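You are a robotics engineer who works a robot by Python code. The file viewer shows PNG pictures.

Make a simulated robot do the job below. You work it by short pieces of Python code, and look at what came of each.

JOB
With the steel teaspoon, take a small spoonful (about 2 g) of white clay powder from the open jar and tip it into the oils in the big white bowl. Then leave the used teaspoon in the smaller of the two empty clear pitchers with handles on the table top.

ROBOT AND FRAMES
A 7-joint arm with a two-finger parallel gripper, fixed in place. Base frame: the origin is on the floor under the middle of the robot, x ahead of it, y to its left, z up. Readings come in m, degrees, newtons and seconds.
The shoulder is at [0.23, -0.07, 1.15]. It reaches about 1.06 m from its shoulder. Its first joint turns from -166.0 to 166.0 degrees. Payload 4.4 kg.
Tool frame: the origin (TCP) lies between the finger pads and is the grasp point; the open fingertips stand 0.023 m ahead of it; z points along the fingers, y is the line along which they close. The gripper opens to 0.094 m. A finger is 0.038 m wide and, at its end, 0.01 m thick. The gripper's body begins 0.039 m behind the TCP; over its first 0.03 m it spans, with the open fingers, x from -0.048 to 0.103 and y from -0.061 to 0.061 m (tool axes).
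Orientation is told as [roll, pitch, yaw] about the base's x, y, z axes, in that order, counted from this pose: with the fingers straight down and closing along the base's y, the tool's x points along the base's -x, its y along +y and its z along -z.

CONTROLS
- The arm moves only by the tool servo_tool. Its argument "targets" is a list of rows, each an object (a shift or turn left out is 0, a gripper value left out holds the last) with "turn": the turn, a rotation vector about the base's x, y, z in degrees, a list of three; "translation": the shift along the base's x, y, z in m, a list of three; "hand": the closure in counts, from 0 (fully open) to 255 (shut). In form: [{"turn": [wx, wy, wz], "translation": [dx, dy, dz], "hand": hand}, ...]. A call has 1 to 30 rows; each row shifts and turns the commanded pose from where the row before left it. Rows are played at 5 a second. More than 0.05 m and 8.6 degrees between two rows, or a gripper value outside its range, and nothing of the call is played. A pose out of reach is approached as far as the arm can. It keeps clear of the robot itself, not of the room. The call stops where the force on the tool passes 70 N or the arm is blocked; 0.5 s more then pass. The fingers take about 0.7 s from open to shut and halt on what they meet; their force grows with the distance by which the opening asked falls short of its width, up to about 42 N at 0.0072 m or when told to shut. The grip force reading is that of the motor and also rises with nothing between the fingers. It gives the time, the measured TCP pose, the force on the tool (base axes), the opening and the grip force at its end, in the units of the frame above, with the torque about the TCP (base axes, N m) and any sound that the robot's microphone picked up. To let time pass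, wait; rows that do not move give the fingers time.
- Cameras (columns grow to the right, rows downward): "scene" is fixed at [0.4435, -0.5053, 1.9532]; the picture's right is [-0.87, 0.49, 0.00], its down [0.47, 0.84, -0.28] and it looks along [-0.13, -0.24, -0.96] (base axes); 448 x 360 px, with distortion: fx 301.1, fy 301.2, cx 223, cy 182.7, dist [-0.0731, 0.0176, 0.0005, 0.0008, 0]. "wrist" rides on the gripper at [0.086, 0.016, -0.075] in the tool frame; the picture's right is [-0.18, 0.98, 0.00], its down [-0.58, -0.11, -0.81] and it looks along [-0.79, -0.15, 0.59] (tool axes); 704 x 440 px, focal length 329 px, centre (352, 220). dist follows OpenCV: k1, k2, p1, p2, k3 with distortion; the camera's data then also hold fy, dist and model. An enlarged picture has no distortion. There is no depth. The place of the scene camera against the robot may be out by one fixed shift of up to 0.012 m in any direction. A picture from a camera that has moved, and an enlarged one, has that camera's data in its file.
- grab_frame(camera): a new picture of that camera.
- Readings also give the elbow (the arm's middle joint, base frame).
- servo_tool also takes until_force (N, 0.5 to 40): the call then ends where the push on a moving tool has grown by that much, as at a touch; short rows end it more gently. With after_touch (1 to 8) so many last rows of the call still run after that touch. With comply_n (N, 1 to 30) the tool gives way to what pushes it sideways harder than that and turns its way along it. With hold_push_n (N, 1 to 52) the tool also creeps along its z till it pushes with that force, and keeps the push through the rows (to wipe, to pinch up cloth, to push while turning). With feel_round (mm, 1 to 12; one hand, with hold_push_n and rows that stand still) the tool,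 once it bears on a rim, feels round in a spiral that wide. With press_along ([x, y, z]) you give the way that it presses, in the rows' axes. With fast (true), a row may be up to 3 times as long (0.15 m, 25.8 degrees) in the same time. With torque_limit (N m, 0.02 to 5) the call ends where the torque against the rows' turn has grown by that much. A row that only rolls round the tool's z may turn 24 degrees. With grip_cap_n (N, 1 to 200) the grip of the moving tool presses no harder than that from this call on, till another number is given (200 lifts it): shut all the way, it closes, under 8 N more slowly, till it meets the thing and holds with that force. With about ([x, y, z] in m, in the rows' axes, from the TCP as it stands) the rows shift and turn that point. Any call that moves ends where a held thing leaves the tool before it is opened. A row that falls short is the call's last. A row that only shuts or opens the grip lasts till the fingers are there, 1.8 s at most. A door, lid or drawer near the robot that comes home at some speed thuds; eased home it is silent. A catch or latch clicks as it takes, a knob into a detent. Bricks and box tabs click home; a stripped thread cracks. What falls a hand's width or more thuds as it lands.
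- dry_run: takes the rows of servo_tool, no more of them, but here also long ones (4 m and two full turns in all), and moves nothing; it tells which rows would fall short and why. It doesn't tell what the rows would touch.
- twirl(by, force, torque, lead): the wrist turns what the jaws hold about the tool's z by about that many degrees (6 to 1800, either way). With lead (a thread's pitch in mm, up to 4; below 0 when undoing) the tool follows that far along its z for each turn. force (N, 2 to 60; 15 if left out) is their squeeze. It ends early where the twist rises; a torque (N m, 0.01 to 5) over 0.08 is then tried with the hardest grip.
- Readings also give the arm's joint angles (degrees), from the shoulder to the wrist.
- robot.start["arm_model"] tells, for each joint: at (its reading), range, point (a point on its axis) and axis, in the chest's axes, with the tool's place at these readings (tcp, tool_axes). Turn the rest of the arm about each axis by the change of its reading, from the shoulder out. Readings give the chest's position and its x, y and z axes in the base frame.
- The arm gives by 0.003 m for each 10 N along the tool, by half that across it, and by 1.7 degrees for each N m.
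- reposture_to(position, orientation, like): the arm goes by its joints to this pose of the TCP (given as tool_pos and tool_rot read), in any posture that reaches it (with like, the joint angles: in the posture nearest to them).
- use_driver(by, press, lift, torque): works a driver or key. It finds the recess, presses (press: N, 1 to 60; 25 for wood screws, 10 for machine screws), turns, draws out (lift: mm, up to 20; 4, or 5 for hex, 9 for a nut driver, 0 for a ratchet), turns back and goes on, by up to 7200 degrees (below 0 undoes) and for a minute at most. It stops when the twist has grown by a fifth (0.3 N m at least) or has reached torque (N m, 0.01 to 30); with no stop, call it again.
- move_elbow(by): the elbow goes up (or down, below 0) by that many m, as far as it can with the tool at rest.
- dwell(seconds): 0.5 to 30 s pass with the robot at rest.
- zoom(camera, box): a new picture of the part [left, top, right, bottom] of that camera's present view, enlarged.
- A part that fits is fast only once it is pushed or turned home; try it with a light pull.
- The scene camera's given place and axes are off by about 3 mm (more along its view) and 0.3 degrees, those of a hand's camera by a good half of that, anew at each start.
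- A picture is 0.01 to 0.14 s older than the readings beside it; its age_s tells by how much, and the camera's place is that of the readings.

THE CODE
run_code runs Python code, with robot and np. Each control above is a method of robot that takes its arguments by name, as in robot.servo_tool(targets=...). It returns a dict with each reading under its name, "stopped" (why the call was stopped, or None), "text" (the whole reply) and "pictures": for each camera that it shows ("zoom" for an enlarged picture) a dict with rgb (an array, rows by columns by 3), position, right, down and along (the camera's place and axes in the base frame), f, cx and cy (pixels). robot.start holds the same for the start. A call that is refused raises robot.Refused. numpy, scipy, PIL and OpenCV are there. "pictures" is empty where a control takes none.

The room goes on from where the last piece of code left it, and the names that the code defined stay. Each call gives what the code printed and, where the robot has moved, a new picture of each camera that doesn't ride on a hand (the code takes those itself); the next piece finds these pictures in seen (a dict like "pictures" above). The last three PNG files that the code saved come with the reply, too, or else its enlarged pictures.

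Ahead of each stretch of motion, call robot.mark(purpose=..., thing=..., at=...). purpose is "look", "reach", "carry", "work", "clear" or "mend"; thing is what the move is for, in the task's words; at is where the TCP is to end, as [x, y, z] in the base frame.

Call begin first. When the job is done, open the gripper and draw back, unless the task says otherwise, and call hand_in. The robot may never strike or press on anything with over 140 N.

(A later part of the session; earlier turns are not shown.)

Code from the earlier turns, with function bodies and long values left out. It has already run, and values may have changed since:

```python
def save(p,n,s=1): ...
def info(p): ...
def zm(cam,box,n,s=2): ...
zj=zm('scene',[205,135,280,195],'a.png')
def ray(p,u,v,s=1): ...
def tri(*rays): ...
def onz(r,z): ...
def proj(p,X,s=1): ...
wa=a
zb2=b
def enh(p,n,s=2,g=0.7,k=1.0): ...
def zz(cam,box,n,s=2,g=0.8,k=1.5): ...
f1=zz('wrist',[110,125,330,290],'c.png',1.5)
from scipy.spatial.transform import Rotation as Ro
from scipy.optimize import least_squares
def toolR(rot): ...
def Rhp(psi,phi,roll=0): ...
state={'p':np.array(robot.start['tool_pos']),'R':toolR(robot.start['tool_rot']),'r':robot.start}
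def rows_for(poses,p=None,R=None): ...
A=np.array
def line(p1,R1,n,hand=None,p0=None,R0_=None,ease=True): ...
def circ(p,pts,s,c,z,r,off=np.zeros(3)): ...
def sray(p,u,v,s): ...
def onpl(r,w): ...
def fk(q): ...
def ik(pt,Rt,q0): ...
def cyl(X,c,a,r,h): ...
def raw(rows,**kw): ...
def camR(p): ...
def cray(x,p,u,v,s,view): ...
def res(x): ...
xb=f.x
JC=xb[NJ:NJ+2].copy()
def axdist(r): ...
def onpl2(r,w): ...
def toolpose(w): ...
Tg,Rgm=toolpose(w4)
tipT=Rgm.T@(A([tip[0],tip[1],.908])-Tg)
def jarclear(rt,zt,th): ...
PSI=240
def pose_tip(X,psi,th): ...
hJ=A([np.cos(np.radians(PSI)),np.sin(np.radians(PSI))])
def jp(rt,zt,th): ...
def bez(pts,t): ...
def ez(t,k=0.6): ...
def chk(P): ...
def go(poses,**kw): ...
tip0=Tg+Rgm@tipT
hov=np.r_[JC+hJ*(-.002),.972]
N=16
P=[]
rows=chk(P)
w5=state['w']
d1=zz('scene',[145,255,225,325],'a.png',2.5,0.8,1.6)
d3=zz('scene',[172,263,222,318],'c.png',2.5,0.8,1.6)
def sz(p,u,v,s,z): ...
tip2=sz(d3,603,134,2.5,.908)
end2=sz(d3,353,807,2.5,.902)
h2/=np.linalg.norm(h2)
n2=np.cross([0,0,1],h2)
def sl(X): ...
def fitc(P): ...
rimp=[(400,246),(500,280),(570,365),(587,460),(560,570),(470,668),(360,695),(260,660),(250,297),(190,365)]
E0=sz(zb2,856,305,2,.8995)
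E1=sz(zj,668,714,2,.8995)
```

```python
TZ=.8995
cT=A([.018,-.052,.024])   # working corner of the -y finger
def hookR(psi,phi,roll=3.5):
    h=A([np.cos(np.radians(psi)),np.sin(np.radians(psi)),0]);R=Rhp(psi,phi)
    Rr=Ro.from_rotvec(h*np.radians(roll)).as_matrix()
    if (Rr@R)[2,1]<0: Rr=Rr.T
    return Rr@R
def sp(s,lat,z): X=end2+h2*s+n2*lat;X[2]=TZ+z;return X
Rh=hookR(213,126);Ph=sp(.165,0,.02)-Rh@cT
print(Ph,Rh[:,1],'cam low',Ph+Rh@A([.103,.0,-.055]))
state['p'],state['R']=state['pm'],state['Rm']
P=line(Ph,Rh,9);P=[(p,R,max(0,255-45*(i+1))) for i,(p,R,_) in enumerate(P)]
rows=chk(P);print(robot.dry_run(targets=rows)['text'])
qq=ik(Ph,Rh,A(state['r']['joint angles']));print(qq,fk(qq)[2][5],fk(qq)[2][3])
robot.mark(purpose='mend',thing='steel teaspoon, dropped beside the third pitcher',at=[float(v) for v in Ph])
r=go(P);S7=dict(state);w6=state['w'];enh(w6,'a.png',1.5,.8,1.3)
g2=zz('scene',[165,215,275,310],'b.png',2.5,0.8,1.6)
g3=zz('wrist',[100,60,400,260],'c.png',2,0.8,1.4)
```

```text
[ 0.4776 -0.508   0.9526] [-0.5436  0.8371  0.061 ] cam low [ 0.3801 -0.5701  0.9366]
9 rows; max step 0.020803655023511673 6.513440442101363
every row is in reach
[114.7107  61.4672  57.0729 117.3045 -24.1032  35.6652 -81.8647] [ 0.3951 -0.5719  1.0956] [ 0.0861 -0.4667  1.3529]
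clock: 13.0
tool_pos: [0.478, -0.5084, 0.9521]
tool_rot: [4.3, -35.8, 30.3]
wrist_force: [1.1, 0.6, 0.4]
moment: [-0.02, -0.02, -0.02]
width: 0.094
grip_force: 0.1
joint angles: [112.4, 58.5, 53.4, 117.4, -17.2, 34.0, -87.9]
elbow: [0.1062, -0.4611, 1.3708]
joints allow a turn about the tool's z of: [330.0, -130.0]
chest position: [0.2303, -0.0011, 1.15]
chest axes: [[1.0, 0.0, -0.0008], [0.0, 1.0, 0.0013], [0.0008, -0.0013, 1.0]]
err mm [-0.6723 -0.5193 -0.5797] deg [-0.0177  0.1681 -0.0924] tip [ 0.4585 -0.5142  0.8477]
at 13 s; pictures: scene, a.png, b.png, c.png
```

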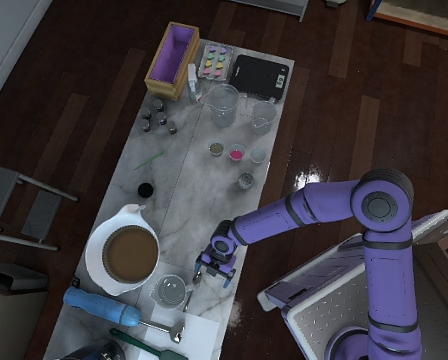

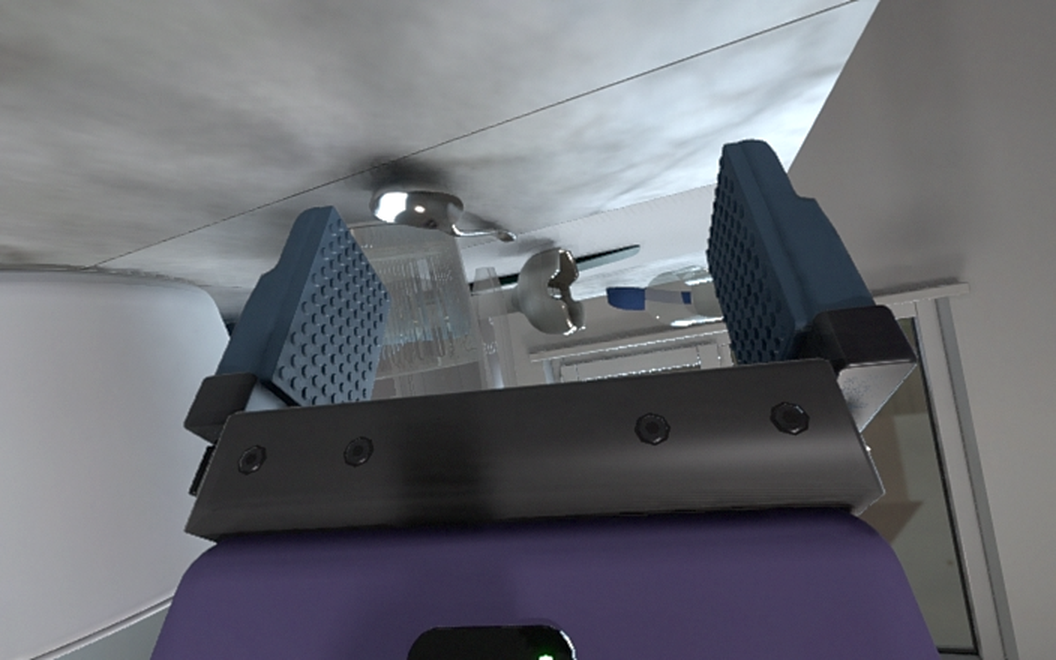

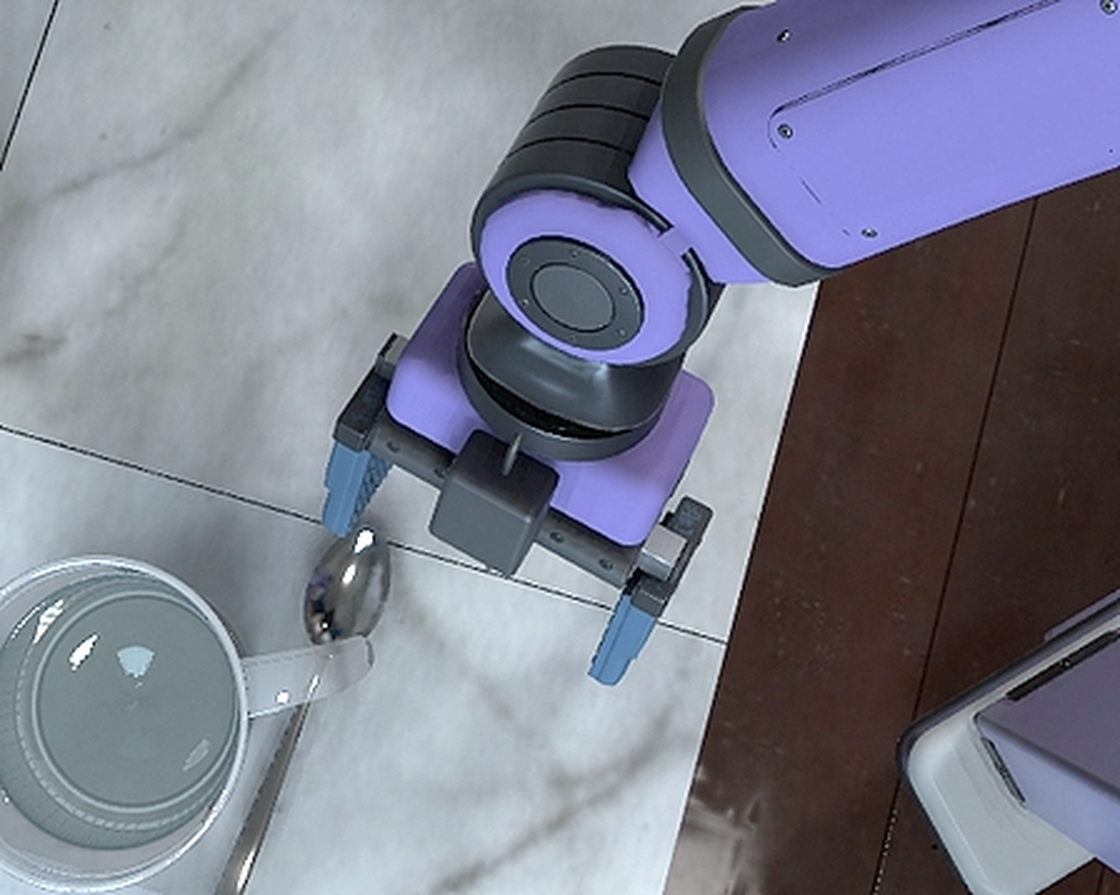

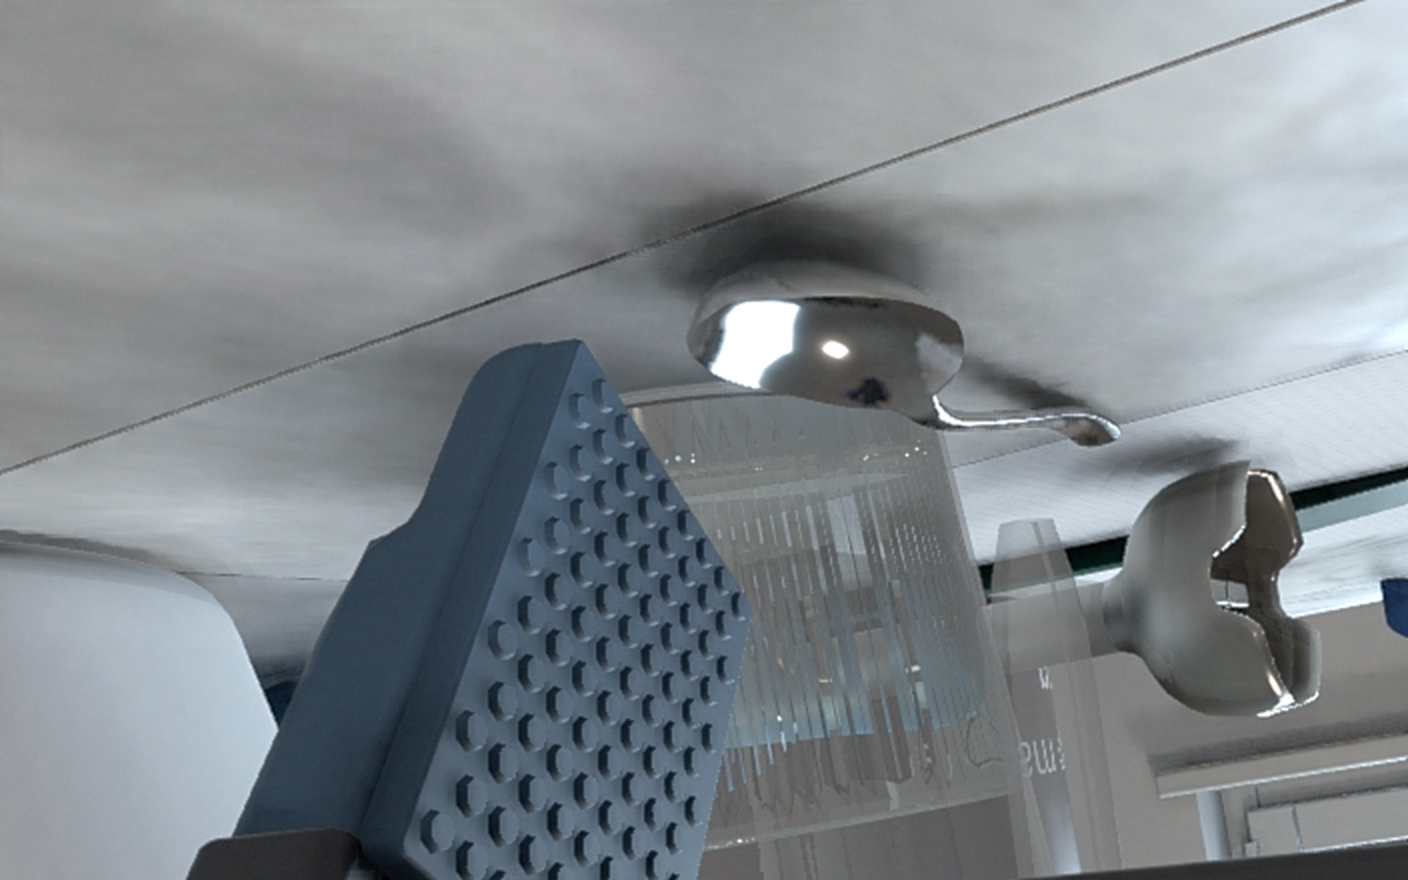

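```python
def wray(p,u,v,s):
    o,d=ray(p,u,v,s);C=camR(p);return o+C@xb[0:3],Ro.from_rotvec(C@xb[3:6]).apply(d)
def sproj(p,X,s):
    d=Ro.from_rotvec(xb[9:12]).inv().apply(A(X)-p['position']-xb[6:9]);return proj(p,p['position']+d,s)
def wproj(p,X,s):
    C=camR(p);d=Ro.from_rotvec(C@xb[3:6]).inv().apply(A(X)-p['position']-C@xb[0:3]);return proj(p,p['position']+d,s)
T7,R7=S7['pm'],S7['Rm']
for c_ in [(-.018,-.048,.024),(-.018,-.057,.023),(-.018,.048,.024),(.018,-.048,.024)]:
    X=T7+R7@A(c_);print(c_,sproj(g2,X,2.5),wproj(g3,X,2),sl(X))
X,e=tri(cray(xb,g2,346,535,2.5,'s'),wray(g3,750,612,2));print('upper corner',R7.T@(X-T7),e)
X,e=tri(cray(xb,d3,603,352,2.5,'s'),wray(g3,1028,520,2));print('handle low',sl(X),e)
X,e=tri(cray(xb,d3,353,807,2.5,'s'),wray(g3,1102,444,2));print('end',sl(X),e)
def onlat(r,lat):
    o,d=r;t=(lat-(o-end2)@n2)/(d@n2);return sl(o+t*d)
print('tip proj',wproj(g3,tip2,2))
for uv in [(905,412),(935,428),(980,428),(1030,420),(1060,415),(1085,425),(1102,440)]: print(onlat(wray(g3,*uv,2),0))
for uv,l in [((688,340),.0135),((963,345),-.0135)]: print(onlat(wray(g3,*uv,2),l))
g4=zz('wrist',[235,110,355,175],'c.png',2,0.8,1.4)
```

```text
(-0.018, -0.048, 0.024) [355.5967 535.7995] [750.1048 581.7416] [0.1367 0.0011 0.0406]
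(-0.018, -0.057, 0.023) [333.6799 521.5726] [669.047  599.1171] [0.1385 0.01   0.0409]
(-0.018, 0.048, 0.024) [599.5861 673.3254] [1689.3884  460.3774] [ 0.124  -0.0939  0.0466]
(0.018, -0.048, 0.024) [403.5865 461.3287] [581.3934 311.6747] [ 0.1655 -0.0041  0.0196]
upper corner [-0.021  -0.0499  0.0224] [0.0008412583853504628, 0.0008412583853503971]
handle low [ 0.1016 -0.0178  0.0345] [0.00047887416388476704, 0.0004788741638847762]
end [ 0.0005 -0.0001  0.0054] [0.00015545365927942115, 0.00015545365927937432]
tip proj [690.929  274.0763]
[0.0921 0.     0.0148]
[0.0827 0.     0.0155]
[ 0.0652 -0.      0.0127]
[0.0413 0.     0.0074]
[0.0244 0.     0.0037]
[ 0.0101 -0.      0.0032]
[0.0004 0.     0.0046]
[0.1208 0.0135 0.0079]
[ 0.1014 -0.0135  0.0108]
at 13 s; pictures: c.png
```

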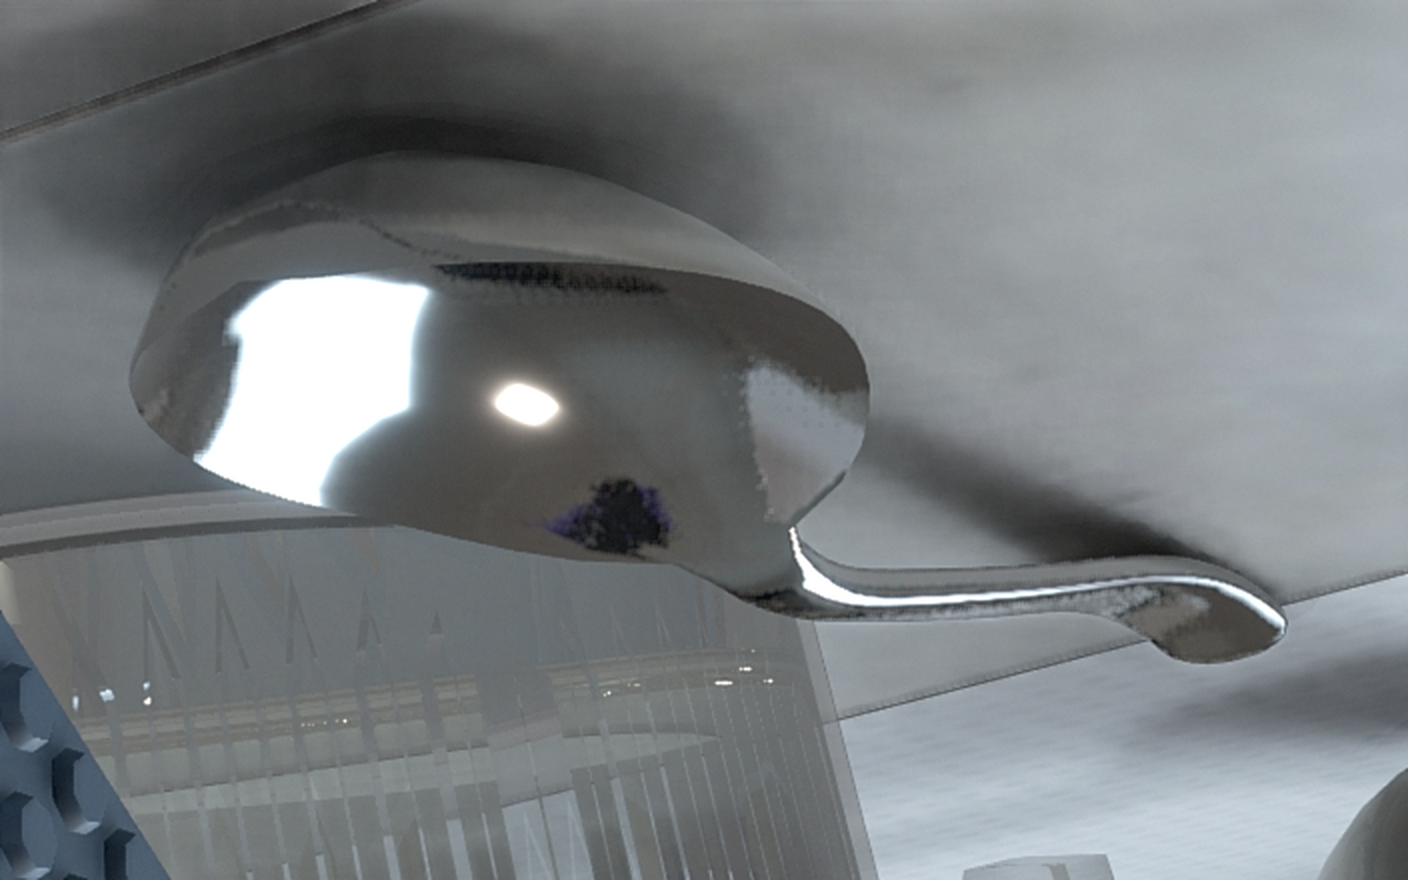

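```python
bias=state['p']-state['pm']
P=[(sp(s,0.0005,z)-Rh@cT+bias,Rh,0) for s,z in [(.155,.019),(.141,.017),(.129,.015),(.121,.011)]]
robot.mark(purpose='mend',thing='steel teaspoon: hook its bowl with a fingertip',at=[float(v) for v in sp(.121,0,.003)-Rh@cT])
r=go(P);print(sl(state['pm']+state['Rm']@cT))
g5=zz('wrist',[150,90,350,230],'a.png',1.5,0.8,1.4)
g6=zz('scene',[175,250,235,300],'b.png',2,0.8,1.6)
```

```text
clock: 14.2
tool_pos: [0.5143, -0.4789, 0.9435]
tool_rot: [4.3, -35.8, 30.3]
wrist_force: [-0.2, 0.5, 0.3]
moment: [0.01, 0.01, 0.01]
width: 0.094
grip_force: 0.2
joint angles: [107.8, 58.3, 52.5, 119.9, -17.0, 28.9, -84.7]
elbow: [0.1384, -0.4702, 1.374]
joints allow a turn about the tool's z of: [330.0, -130.0]
chest position: [0.2304, -0.0011, 1.15]
chest axes: [[1.0, -0.0001, -0.0008], [0.0001, 1.0, 0.0013], [0.0008, -0.0013, 1.0]]
err mm [ 0.1966  0.8081 -0.2281] deg [-0.0899  0.1718 -0.1119] tip [ 0.4939 -0.4843  0.8396]
[0.1197 0.     0.0113]
at 14 s; pictures: scene, a.png, b.png
```

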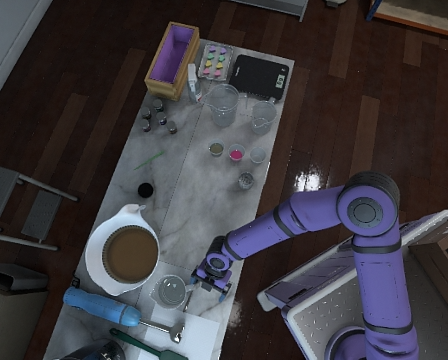

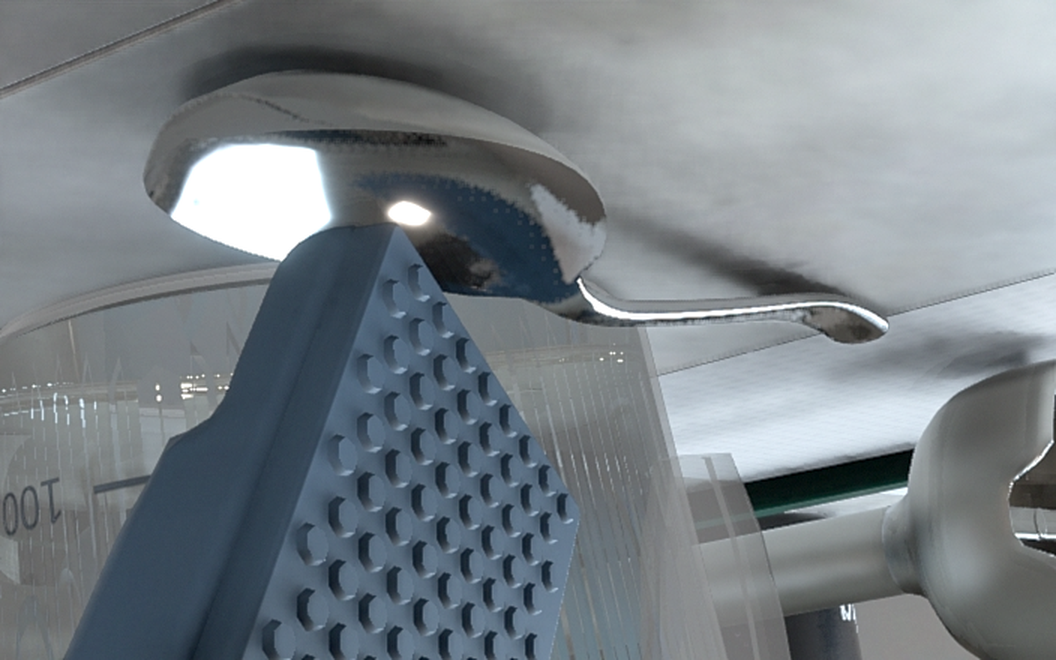

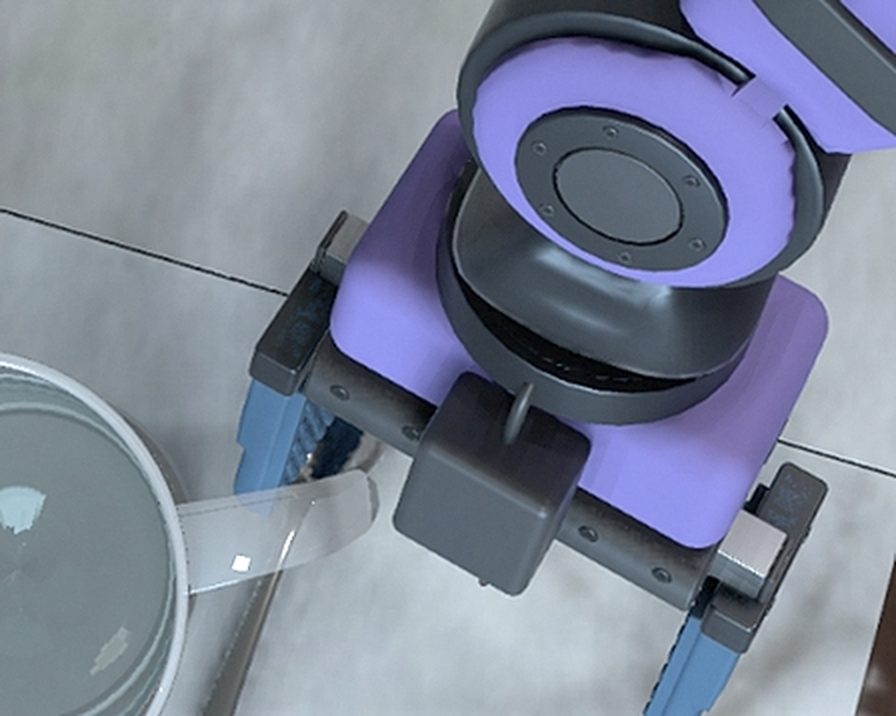

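```python
P=[(state['p']-A([0,0,.0013*i]),Rh,0) for i in range(1,9)]
r=go(P,until_force=2.0);print(sl(state['pm']+state['Rm']@cT))
g5=zz('wrist',[150,90,350,230],'a.png',1.5,0.8,1.4)
```

```text
clock: 16.1
tool_pos: [0.5142, -0.4794, 0.9372]
tool_rot: [4.1, -35.8, 30.6]
wrist_force: [0.7, -0.2, 1.5]
moment: [-0.04, -0.06, 0.01]
width: 0.094
grip_force: 0.0
joint angles: [107.5, 58.9, 52.0, 119.6, -17.3, 28.4, -84.9]
elbow: [0.1373, -0.4729, 1.3685]
joints allow a turn about the tool's z of: [330.0, -130.0]
chest position: [0.2303, -0.001, 1.15]
chest axes: [[1.0, 0.0, -0.0008], [0.0, 1.0, 0.0012], [0.0008, -0.0012, 1.0]]
stopped in row 7: the force on the tool changed by as much as was asked; the commanded pose now lies on the row's line, as far along as the tool got
err mm [ 0.9363 -0.8221  4.8228] deg [-0.0666  0.0443 -0.131 ] tip [ 0.4948 -0.4859  0.8342]
[0.1201 0.0018 0.006 ]
at 16 s; pictures: scene, a.png
```

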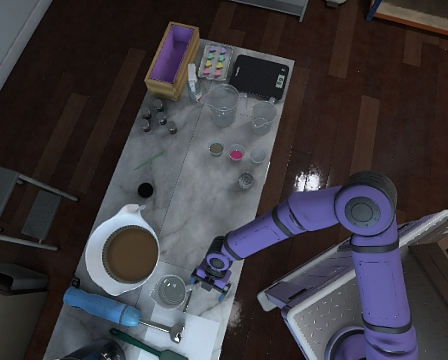

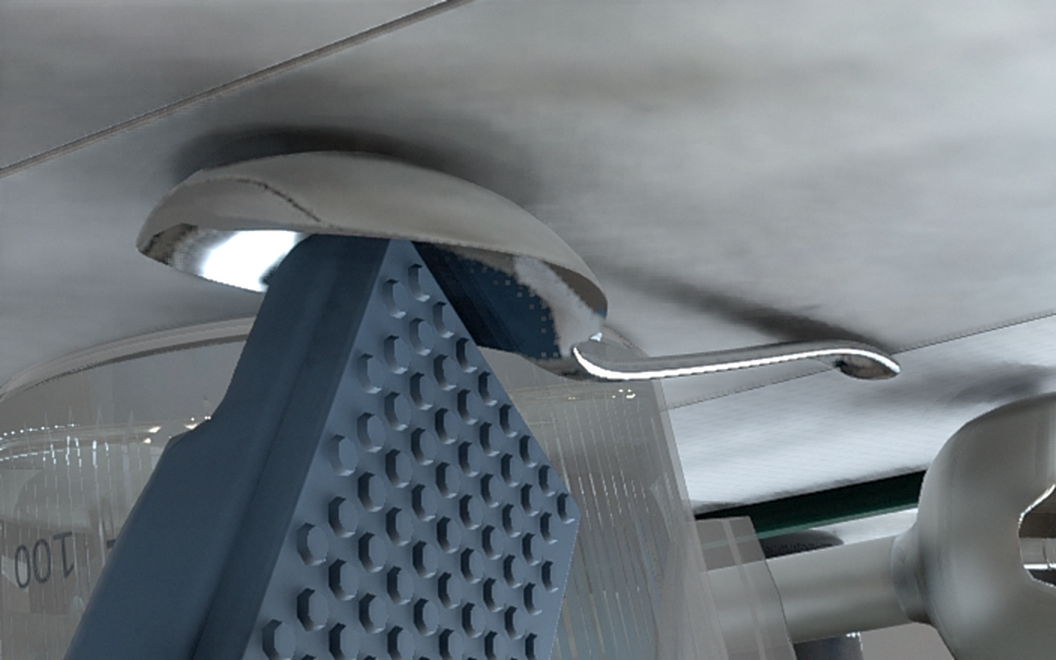

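```python
def go2(rows,**kw):
    r=robot.servo_tool(targets=rows,**kw)
    state['r']=r; state['w']=robot.grab_frame(camera='wrist')['pictures']['wrist']
    state['pm'],state['Rm']=toolpose(state['w']);state['p'],state['R']=state['pm'],state['Rm'];print(r['text']);return r
steps=[.003,.006,.009,.011,.011,.010]
rows=[{'translation':[float(v) for v in h2*d-n2*(.001 if i==0 else 0)]} for i,d in enumerate(steps)]
robot.mark(purpose='mend',thing='steel teaspoon: tow it clear of the pitcher',at=[float(v) for v in state['pm']+h2*.05])
r=go2(rows,hold_push_n=2.0,press_along=[0,0,-1]);print(sl(state['pm']+state['Rm']@cT))
g5=zz('wrist',[150,90,350,230],'a.png',1.5,0.8,1.4)
g6=zz('scene',[165,230,255,310],'b.png',2,0.8,1.6)
```

```text
clock: 17.6
tool_pos: [0.4752, -0.5101, 0.9363]
tool_rot: [4.1, -36.0, 30.6]
wrist_force: [1.9, 1.5, 2.8]
moment: [-0.11, -0.09, 0.09]
width: 0.094
grip_force: 0.0
joint angles: [112.2, 59.9, 52.3, 117.1, -18.0, 33.3, -88.7]
elbow: [0.1037, -0.4681, 1.3598]
joints allow a turn about the tool's z of: [330.0, -120.0]
chest position: [0.2302, -0.001, 1.15]
chest axes: [[1.0, 0.0002, -0.0007], [-0.0002, 1.0, 0.0013], [0.0007, -0.0013, 1.0]]
[ 0.1696 -0.0002  0.0049]
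at 18 s; pictures: scene, a.png, b.png
```

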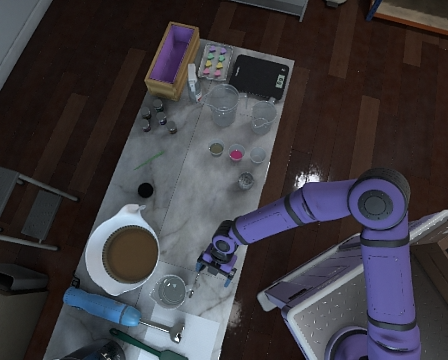

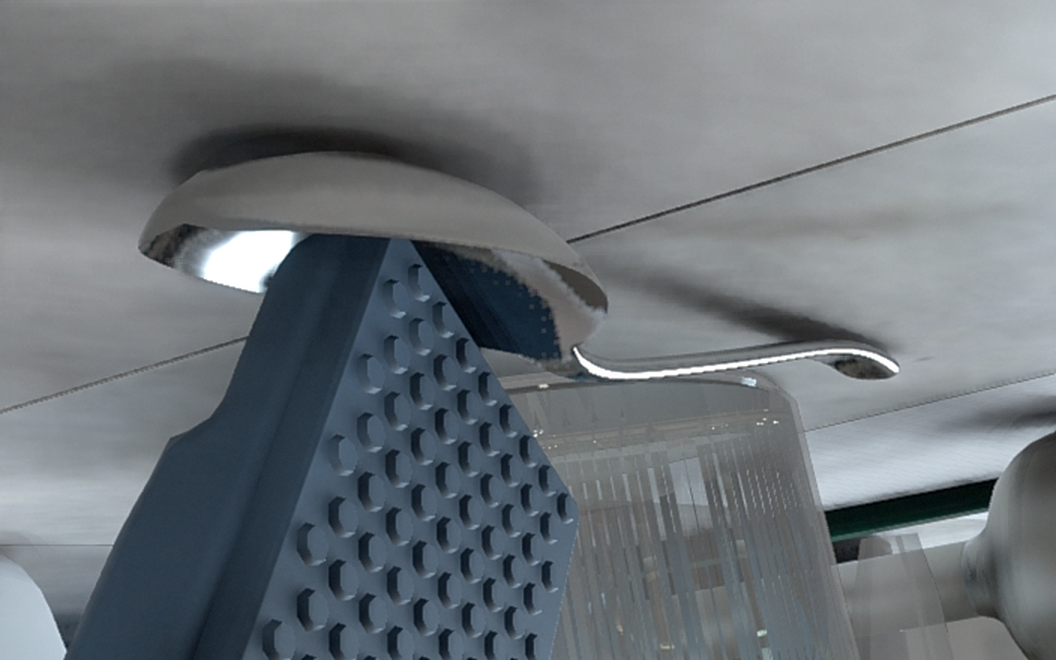

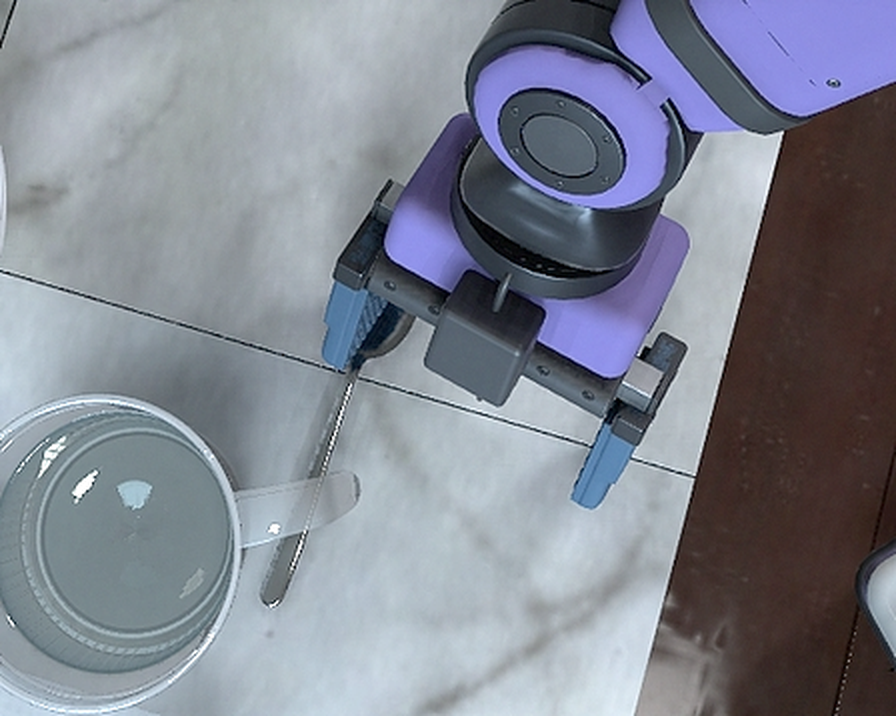

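```python
def swing(p0,R0_,c1,dpsi,n):
    c0=p0+R0_@cT;c1=A([c1[0],c1[1],c0[2]]);out=[]
    for i in range(1,n+1):
        t=ez(i/n,.4);R=Ro.from_rotvec([0,0,np.radians(dpsi*t)]).as_matrix()@R0_
        out.append((c0+(c1-c0)*t-R@cT,R))
    return out
c0=state['pm']+state['Rm']@cT;print(c0)
Pall=swing(state['pm'],state['Rm'],(.417,-.553),78,16)
print(robot.dry_run(targets=rows_for(Pall))['text'])
P=swing(state['pm'],state['Rm'],(.455,-.560),35,8);rows=chk(P)
robot.mark(purpose='mend',thing='steel teaspoon: swing its handle over the table edge',at=[float(v) for v in Pall[-1][0]])
r=go2(rows,hold_push_n=2.5,press_along=[0,0,-1]);print(state['pm']+state['Rm']@cT)
g5=zz('wrist',[150,90,350,230],'a.png',1.5,0.8,1.4)
g6=zz('scene',[165,220,265,310],'b.png',2,0.8,1.6)
```

```text
[ 0.5008 -0.5531  0.9044]
every row is in reach
8 rows; max step 0.010808135480313142 5.195312499999998
clock: 19.7
tool_pos: [0.4106, -0.5416, 0.9376]
tool_rot: [4.3, -36.1, 65.4]
wrist_force: [1.2, 1.0, 2.2]
moment: [-0.03, -0.09, 0.01]
width: 0.094
grip_force: 0.0
joint angles: [113.6, 63.9, 53.8, 107.0, -27.9, 61.7, -113.5]
elbow: [0.0893, -0.478, 1.3321]
joints allow a turn about the tool's z of: [360.0, -90.0]
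chest position: [0.2303, -0.0011, 1.15]
chest axes: [[1.0, 0.0, -0.0007], [0.0, 1.0, 0.0013], [0.0007, -0.0013, 1.0]]
[ 0.4556 -0.5608  0.9053]
at 20 s; pictures: scene, a.png, b.png
```

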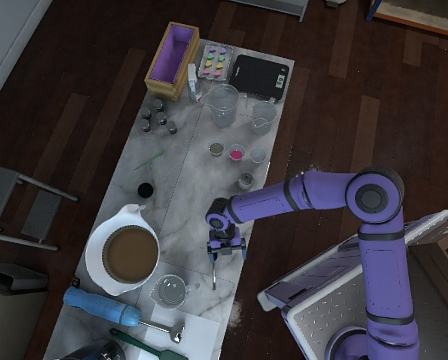

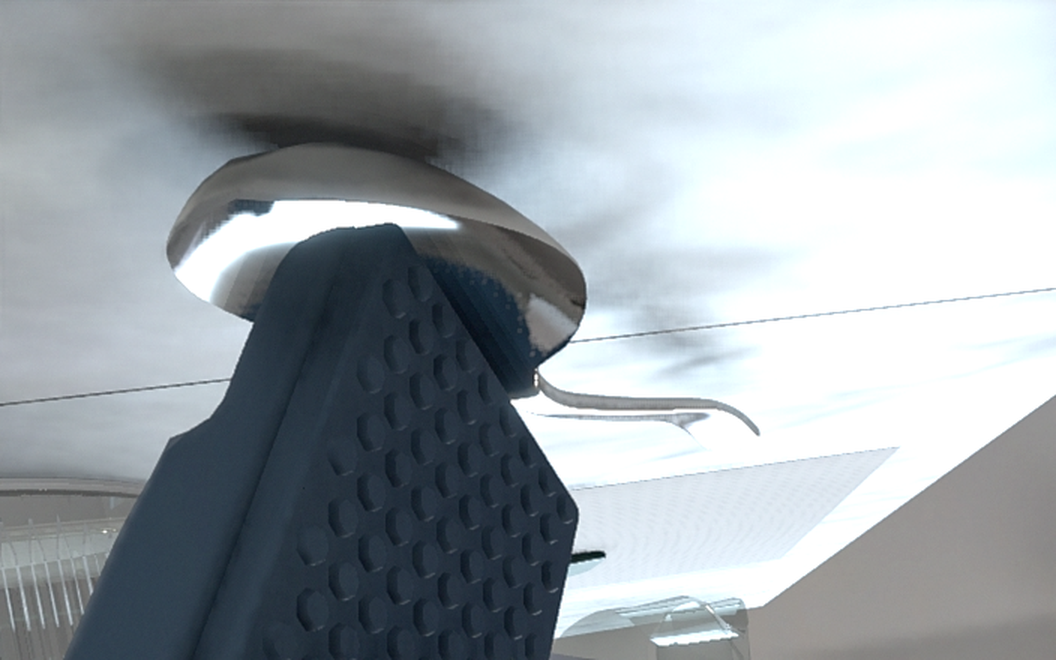

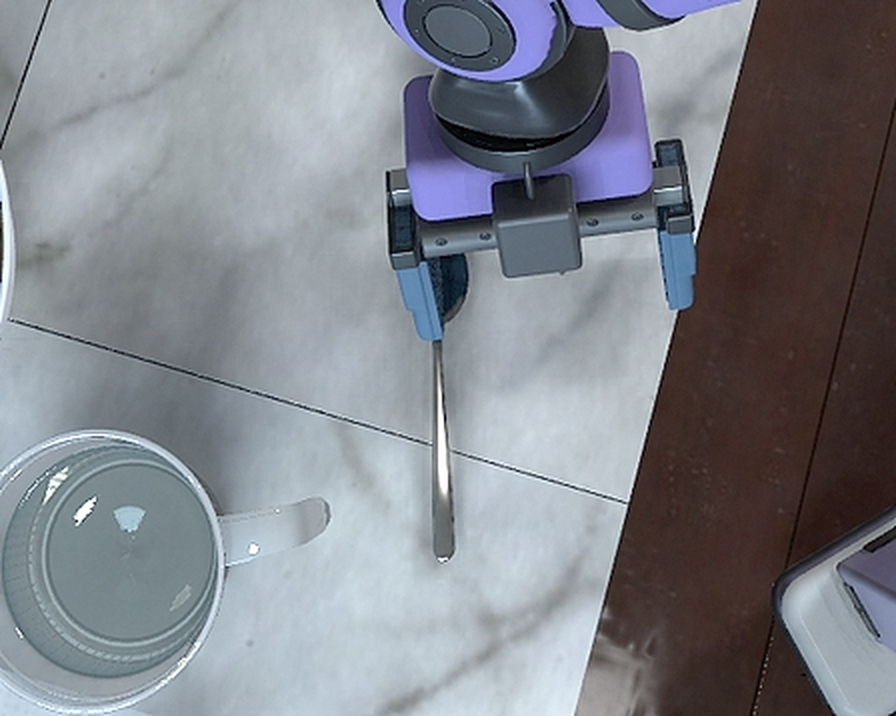

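```python
X,e=tri(cray(xb,g6,444,562,2,'s'),ray(g5,728,447,1.5));print('end',X,e)
Y,e=tri(cray(xb,g6,437,345,2,'s'),ray(g5,535,405,1.5));print('handle',Y,e)
c0=state['pm']+state['Rm']@cT
d=c0-X;print(np.linalg.norm(d),np.degrees(np.arctan2(d[1],d[0]))%360)
ed=(E1-E0)/np.linalg.norm(E1-E0);ni=np.cross([0,0,1],ed);print(ni,'corner inside',(c0-E0)@ni,'end inside',(X-E0)@ni)
g7=zz('wrist',[165,105,305,195],'a.png',1.5,1.4,1.0)
```

```text
end [ 0.5095 -0.4543  0.911 ] [0.0007376651277066947, 0.0007376651277064831]
handle [ 0.4695 -0.5315  0.9169] [0.001500994433061709, 0.0015009944330617458]
0.11953343947972421 243.1979786280178
[ 0.7048 -0.7094  0.    ] corner inside 0.10526826551045056 end inside 0.06760759966918477
at 20 s; pictures: a.png
```

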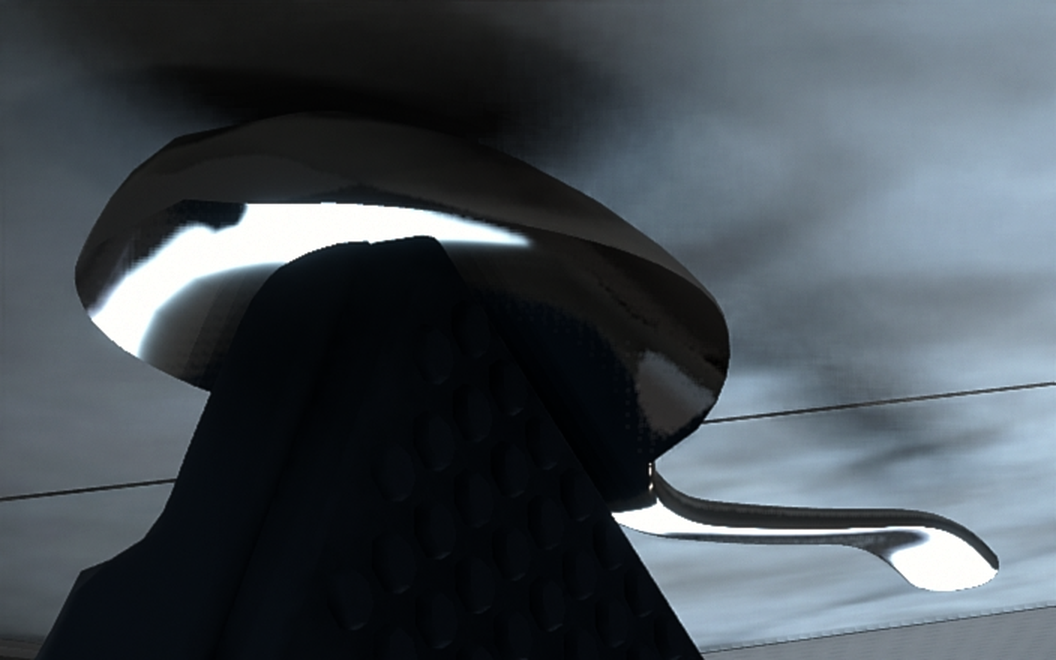

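```python
P=swing(state['pm'],state['Rm'],(.428,-.556),47,10);rows=chk(P)
print(robot.dry_run(targets=rows)['text'])
r=go2(rows,hold_push_n=2.5,press_along=[0,0,-1]);c0=state['pm']+state['Rm']@cT;print(c0,(c0-E0)@ni)
g5=zz('wrist',[150,90,350,230],'a.png',1.5,0.8,1.4)
g6=zz('scene',[185,220,285,310],'b.png',2,0.8,1.6)
```

```text
10 rows; max step 0.005580461900019043 5.602400000000003
every row is in reach
clock: 22.2
tool_pos: [0.3827, -0.5769, 0.9378]
tool_rot: [4.2, -36.1, 112.3]
wrist_force: [-0.5, -1.5, 2.7]
moment: [0.04, -0.08, -0.02]
width: 0.0939
grip_force: 0.0
joint angles: [106.4, 65.3, 52.7, 99.6, -45.2, 83.0, -145.6]
elbow: [0.142, -0.4972, 1.3216]
joints allow a turn about the tool's z of: [360.0, -40.0]
chest position: [0.2303, -0.0012, 1.15]
chest axes: [[1.0, 0.0, -0.0008], [0.0, 1.0, 0.0014], [0.0008, -0.0014, 1.0]]
[ 0.428  -0.5558  0.9049] 0.08223772359974976
at 23 s; pictures: scene, a.png, b.png
```

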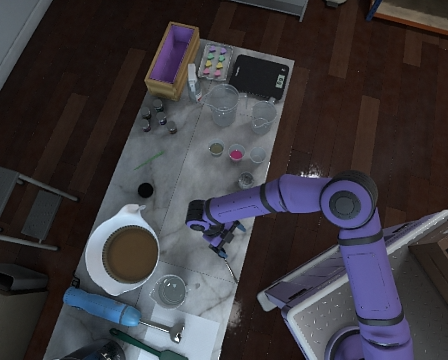

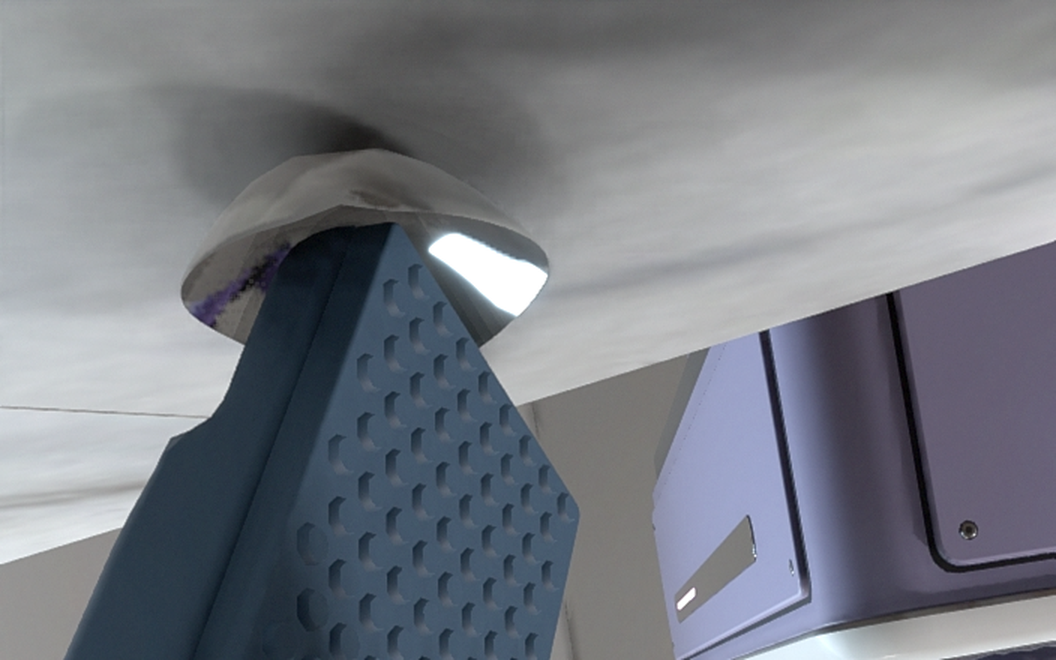

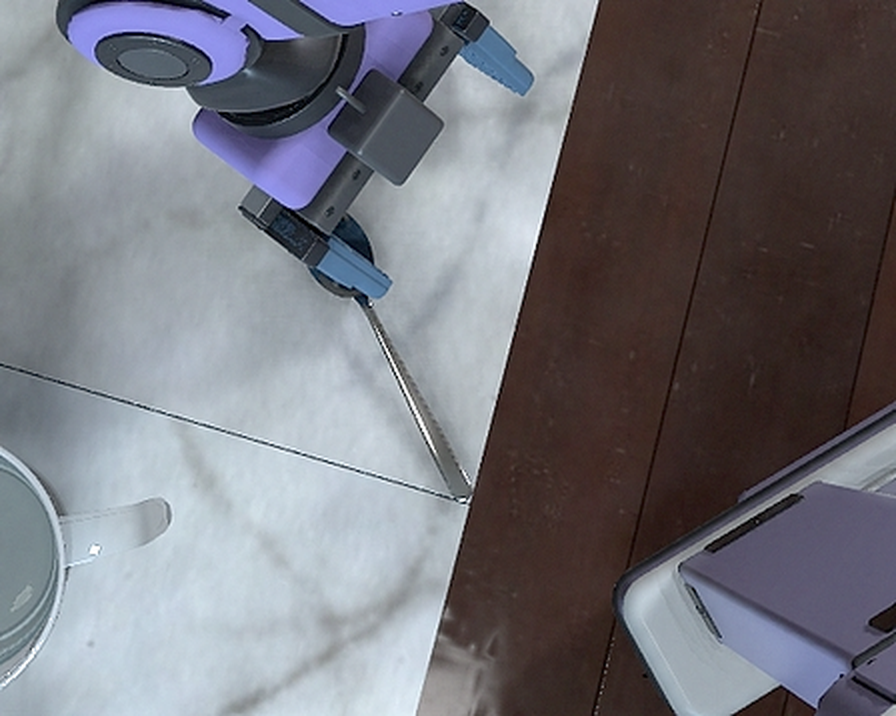

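```python
X=sz(g6,464,502,2,.905);d=c0-X;print(X,np.linalg.norm(d),np.degrees(np.arctan2(d[1],d[0]))%360)
c1=c0[:2]+0.040*A([np.cos(np.radians(73)),np.sin(np.radians(73))]);print((np.r_[c1,.9]-E0)@ni)
P=swing(state['pm'],state['Rm'],c1,22,8);rows=chk(P)
print(robot.dry_run(targets=rows)['text'])
robot.mark(purpose='mend',thing='steel teaspoon: swing its handle over the table edge',at=[float(v) for v in P[-1][0]])
r=go2(rows,hold_push_n=2.5,press_along=[0,0,-1]);c0=state['pm']+state['Rm']@cT;print(c0,(c0-E0)@ni)
g5=zz('wrist',[150,90,350,230],'a.png',1.5,0.8,1.4)
g6=zz('scene',[185,230,275,310],'b.png',2,0.8,1.6)
```

```text
[ 0.4331 -0.4387  0.905 ] 0.11721797163924694 267.51584726934715
0.0633430386183223
8 rows; max step 0.0048470661007779655 3.265625000000003
every row is in reach
clock: 24.5
tool_pos: [0.405, -0.5527, 0.9378]
tool_rot: [3.9, -35.9, 134.7]
wrist_force: [-0.8, 0.3, 1.3]
moment: [0.05, -0.03, 0.03]
width: 0.094
grip_force: 0.1
joint angles: [101.7, 64.0, 53.0, 104.3, -53.9, 84.4, -155.8]
elbow: [0.1743, -0.4969, 1.3309]
joints allow a turn about the tool's z of: [360.0, -30.0]
chest position: [0.2304, -0.0011, 1.15]
chest axes: [[1.0, -0.0001, -0.0009], [0.0001, 1.0, 0.0013], [0.0009, -0.0013, 1.0]]
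[ 0.4396 -0.5164  0.9063] 0.06244920069021342
at 25 s; pictures: scene, a.png, b.png
```

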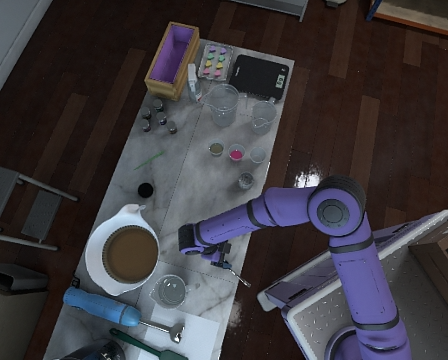

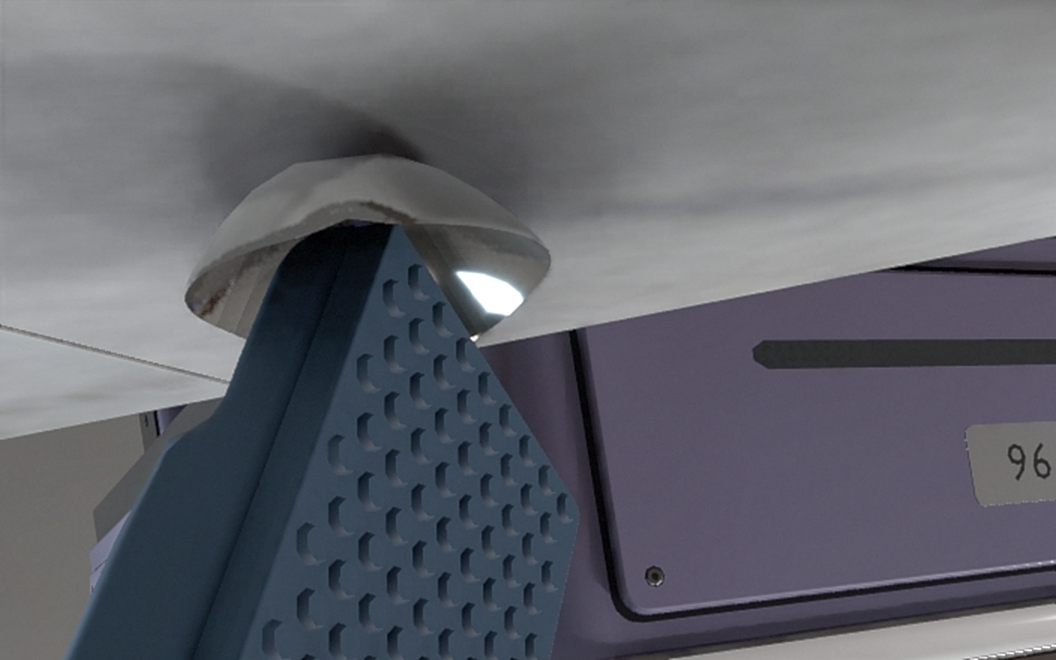

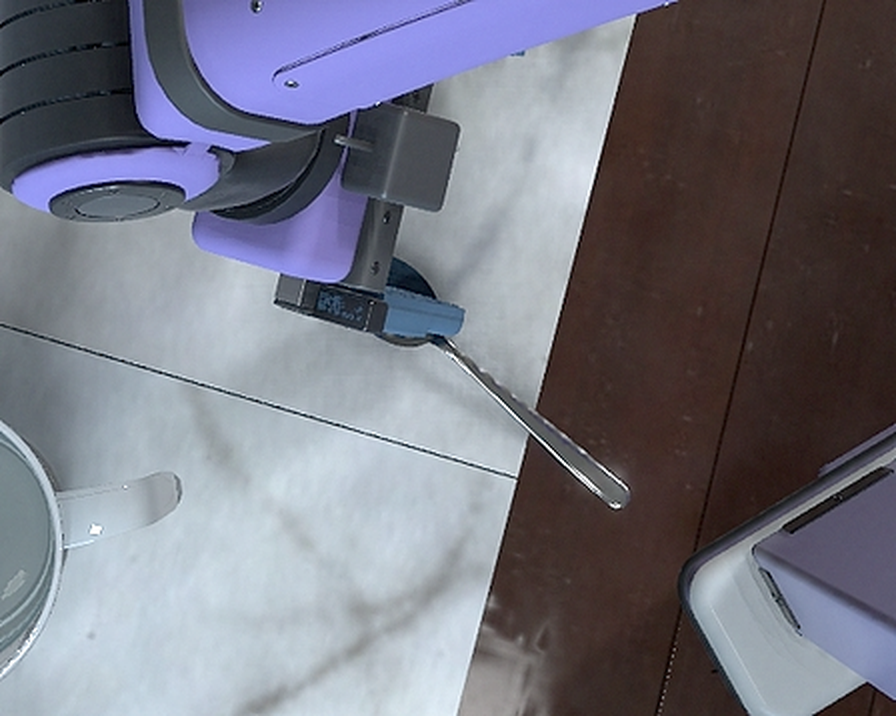

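```python
X=sz(g6,625,504,2,.905);Y=sz(g6,441,341,2,.913);d=Y-X;psi3=np.degrees(np.arctan2(d[1],d[0]))%360;print(X,Y,psi3,'overhang',np.linalg.norm((sz(g6,533,418,2,.908)-X)[:2]))
h3=A([np.cos(np.radians(psi3)),np.sin(np.radians(psi3)),0])
q=A(state['r']['joint angles'])
for phi in (45,55,65):
    Rn=Rhp(psi3,phi);Pn=X+h3*.012;Pn[2]=.91
    pl=[(state['pm']+A([0,0,.03]),state['Rm']),(A([.41,-.47,1.0]),Rhp(295,90)),(Pn+A([0,0,.05]),Rn),(Pn,Rn)]
    print(phi,robot.dry_run(targets=rows_for(pl))['text'])
    qq=q
    for a,b in zip([(state['pm'],state['Rm'])]+pl,pl):
        for p,R,_ in line(b[0],b[1],6,p0=a[0],R0_=a[1]): qq=ik(p,R,qq)
        print('   ',np.round(qq))
```

```text
[ 0.4007 -0.4094  0.905 ] [ 0.432  -0.4939  0.913 ] 290.27396571932525 overhang 0.04587350648348367
45 would fall short: row 3, 4 (row 3: joint 4 at its end (1 is at the shoulder); short by 0.028 m and 19.0 degrees; no clear posture reaches the last pose from here; it does with the tool turned by [-7.0, 20.0, -21.0] degrees about the base axes)
    [ 103.   62.   55.  105.  -52.   86. -157.]
    [ 116.   46.   62.  132.  -65.   45. -121.]
    [ 116.   64.   60.  155. -150.   76.  -53.]
    [ 113.   71.   53.  153. -158.   80.  -53.]
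55 would fall short: row 3, 4 (row 3: joint 4 at its end (1 is at the shoulder); short by 0.021 m and 11.0 degrees; no clear posture reaches the last pose from here; it does with the tool turned by [7.0, 12.0, -6.0] degrees about the base axes)
    [ 103.   62.   55.  105.  -52.   86. -157.]
    [ 116.   46.   62.  132.  -65.   45. -121.]
    [ 116.   59.   62.  153. -137.   64.  -57.]
    [ 114.   66.   55.  151. -145.   68.  -56.]
65 would fall short: row 3, 4 (row 3: joint 4 at its end (1 is at the shoulder); short by 0.01 m and 4.0 degrees; no clear posture reaches the last pose from here; it does with the tool turned by [-5.0, 13.0, -6.0] degrees about the base axes)
    [ 103.   62.   55.  105.  -52.   86. -157.]
    [ 116.   46.   62.  132.  -65.   45. -121.]
    [ 115.   53.   62.  149. -124.   51.  -64.]
    [ 113.   61.   56.  148. -132.   57.  -61.]
at 25 s; pictures: scene
```

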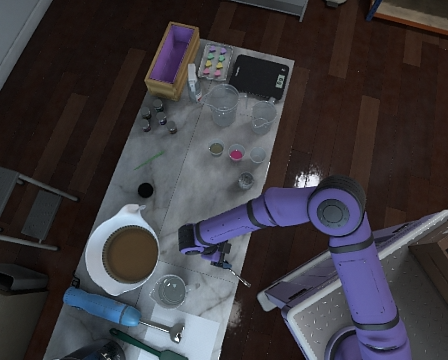

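```python
Xe=X.copy()
for slide in (.06,.08,.10,.12,.14):
  for ps in (290,278):
    out=[]
    for phi in (45,55):
        cr=Xe+h3*.046+ed*slide;hh=A([np.cos(np.radians(ps)),np.sin(np.radians(ps)),0])
        Rn=Rhp(ps,phi);Pn=cr-hh*.036;Pn[2]=.912
        qq=q
        pl=[(state['pm']+ed*slide,state['Rm']),(Pn+A([0,-.04,.08]),Rhp(ps,90)),(Pn+A([0,0,.035]),Rn),(Pn,Rn)]
        mx=0
        for a,b in zip([(state['pm'],state['Rm'])]+pl,pl):
            for p,R,_ in line(b[0],b[1],3,p0=a[0],R0_=a[1]): qq=ik(p,R,qq);mx=max(mx,qq[3])
        out.append((phi,np.round(qq),round(mx)))
    print(slide,ps,out)
  oth=state['pm']+ed*slide+state['Rm']@A([0,.061,.0]);print('   other finger to jar centre',np.linalg.norm(oth[:2]-JC))
```

```text
0.06 290 [(45, array([ 128.,   76.,   58.,  151., -159.,   73.,  -68.]), 152), (55, array([ 127.,   70.,   60.,  148., -145.,   64.,  -69.]), 150)]
0.06 278 [(45, array([ 116.,   68.,   53.,  150., -153.,   80.,  -47.]), 152), (55, array([ 117.,   64.,   55.,  148., -141.,   67.,  -50.]), 149)]
   other finger to jar centre 0.12201615560720092
0.08 290 [(45, array([ 132.,   77.,   59.,  149., -159.,   70.,  -72.]), 151), (55, array([ 130.,   71.,   61.,  147., -145.,   62.,  -73.]), 148)]
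0.08 278 [(45, array([ 121.,   69.,   54.,  149., -154.,   77.,  -51.]), 151), (55, array([ 121.,   64.,   55.,  147., -142.,   66.,  -54.]), 148)]
   other finger to jar centre 0.10201666305542333
0.1 290 [(45, array([ 136.,   78.,   61.,  148., -158.,   68.,  -76.]), 149), (55, array([ 133.,   71.,   61.,  146., -144.,   60.,  -77.]), 147)]
0.1 278 [(45, array([ 125.,   70.,   55.,  148., -155.,   75.,  -55.]), 149), (55, array([ 124.,   65.,   56.,  146., -142.,   64.,  -58.]), 147)]
   other finger to jar centre 0.0820174179840288
0.12 290 [(45, array([ 139.,   79.,   62.,  146., -158.,   65.,  -80.]), 148), (55, array([ 136.,   72.,   62.,  144., -143.,   58.,  -81.]), 145)]
0.12 278 [(45, array([ 128.,   71.,   56.,  147., -155.,   73.,  -58.]), 148), (55, array([ 127.,   66.,   57.,  144., -142.,   62.,  -62.]), 145)]
   other finger to jar centre 0.06201865980952839
0.14 290 [(45, array([ 142.,   80.,   63.,  145., -157.,   62.,  -84.]), 146), (55, array([ 139.,   72.,   63.,  142., -142.,   56.,  -85.]), 143)]
0.14 278 [(45, array([ 132.,   72.,   57.,  145., -155.,   70.,  -62.]), 147), (55, array([ 130.,   66.,   58.,  143., -142.,   60.,  -65.]), 144)]
   other finger to jar centre 0.042021083712502315
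at 25 s; pictures: none, as the robot has not moved
```

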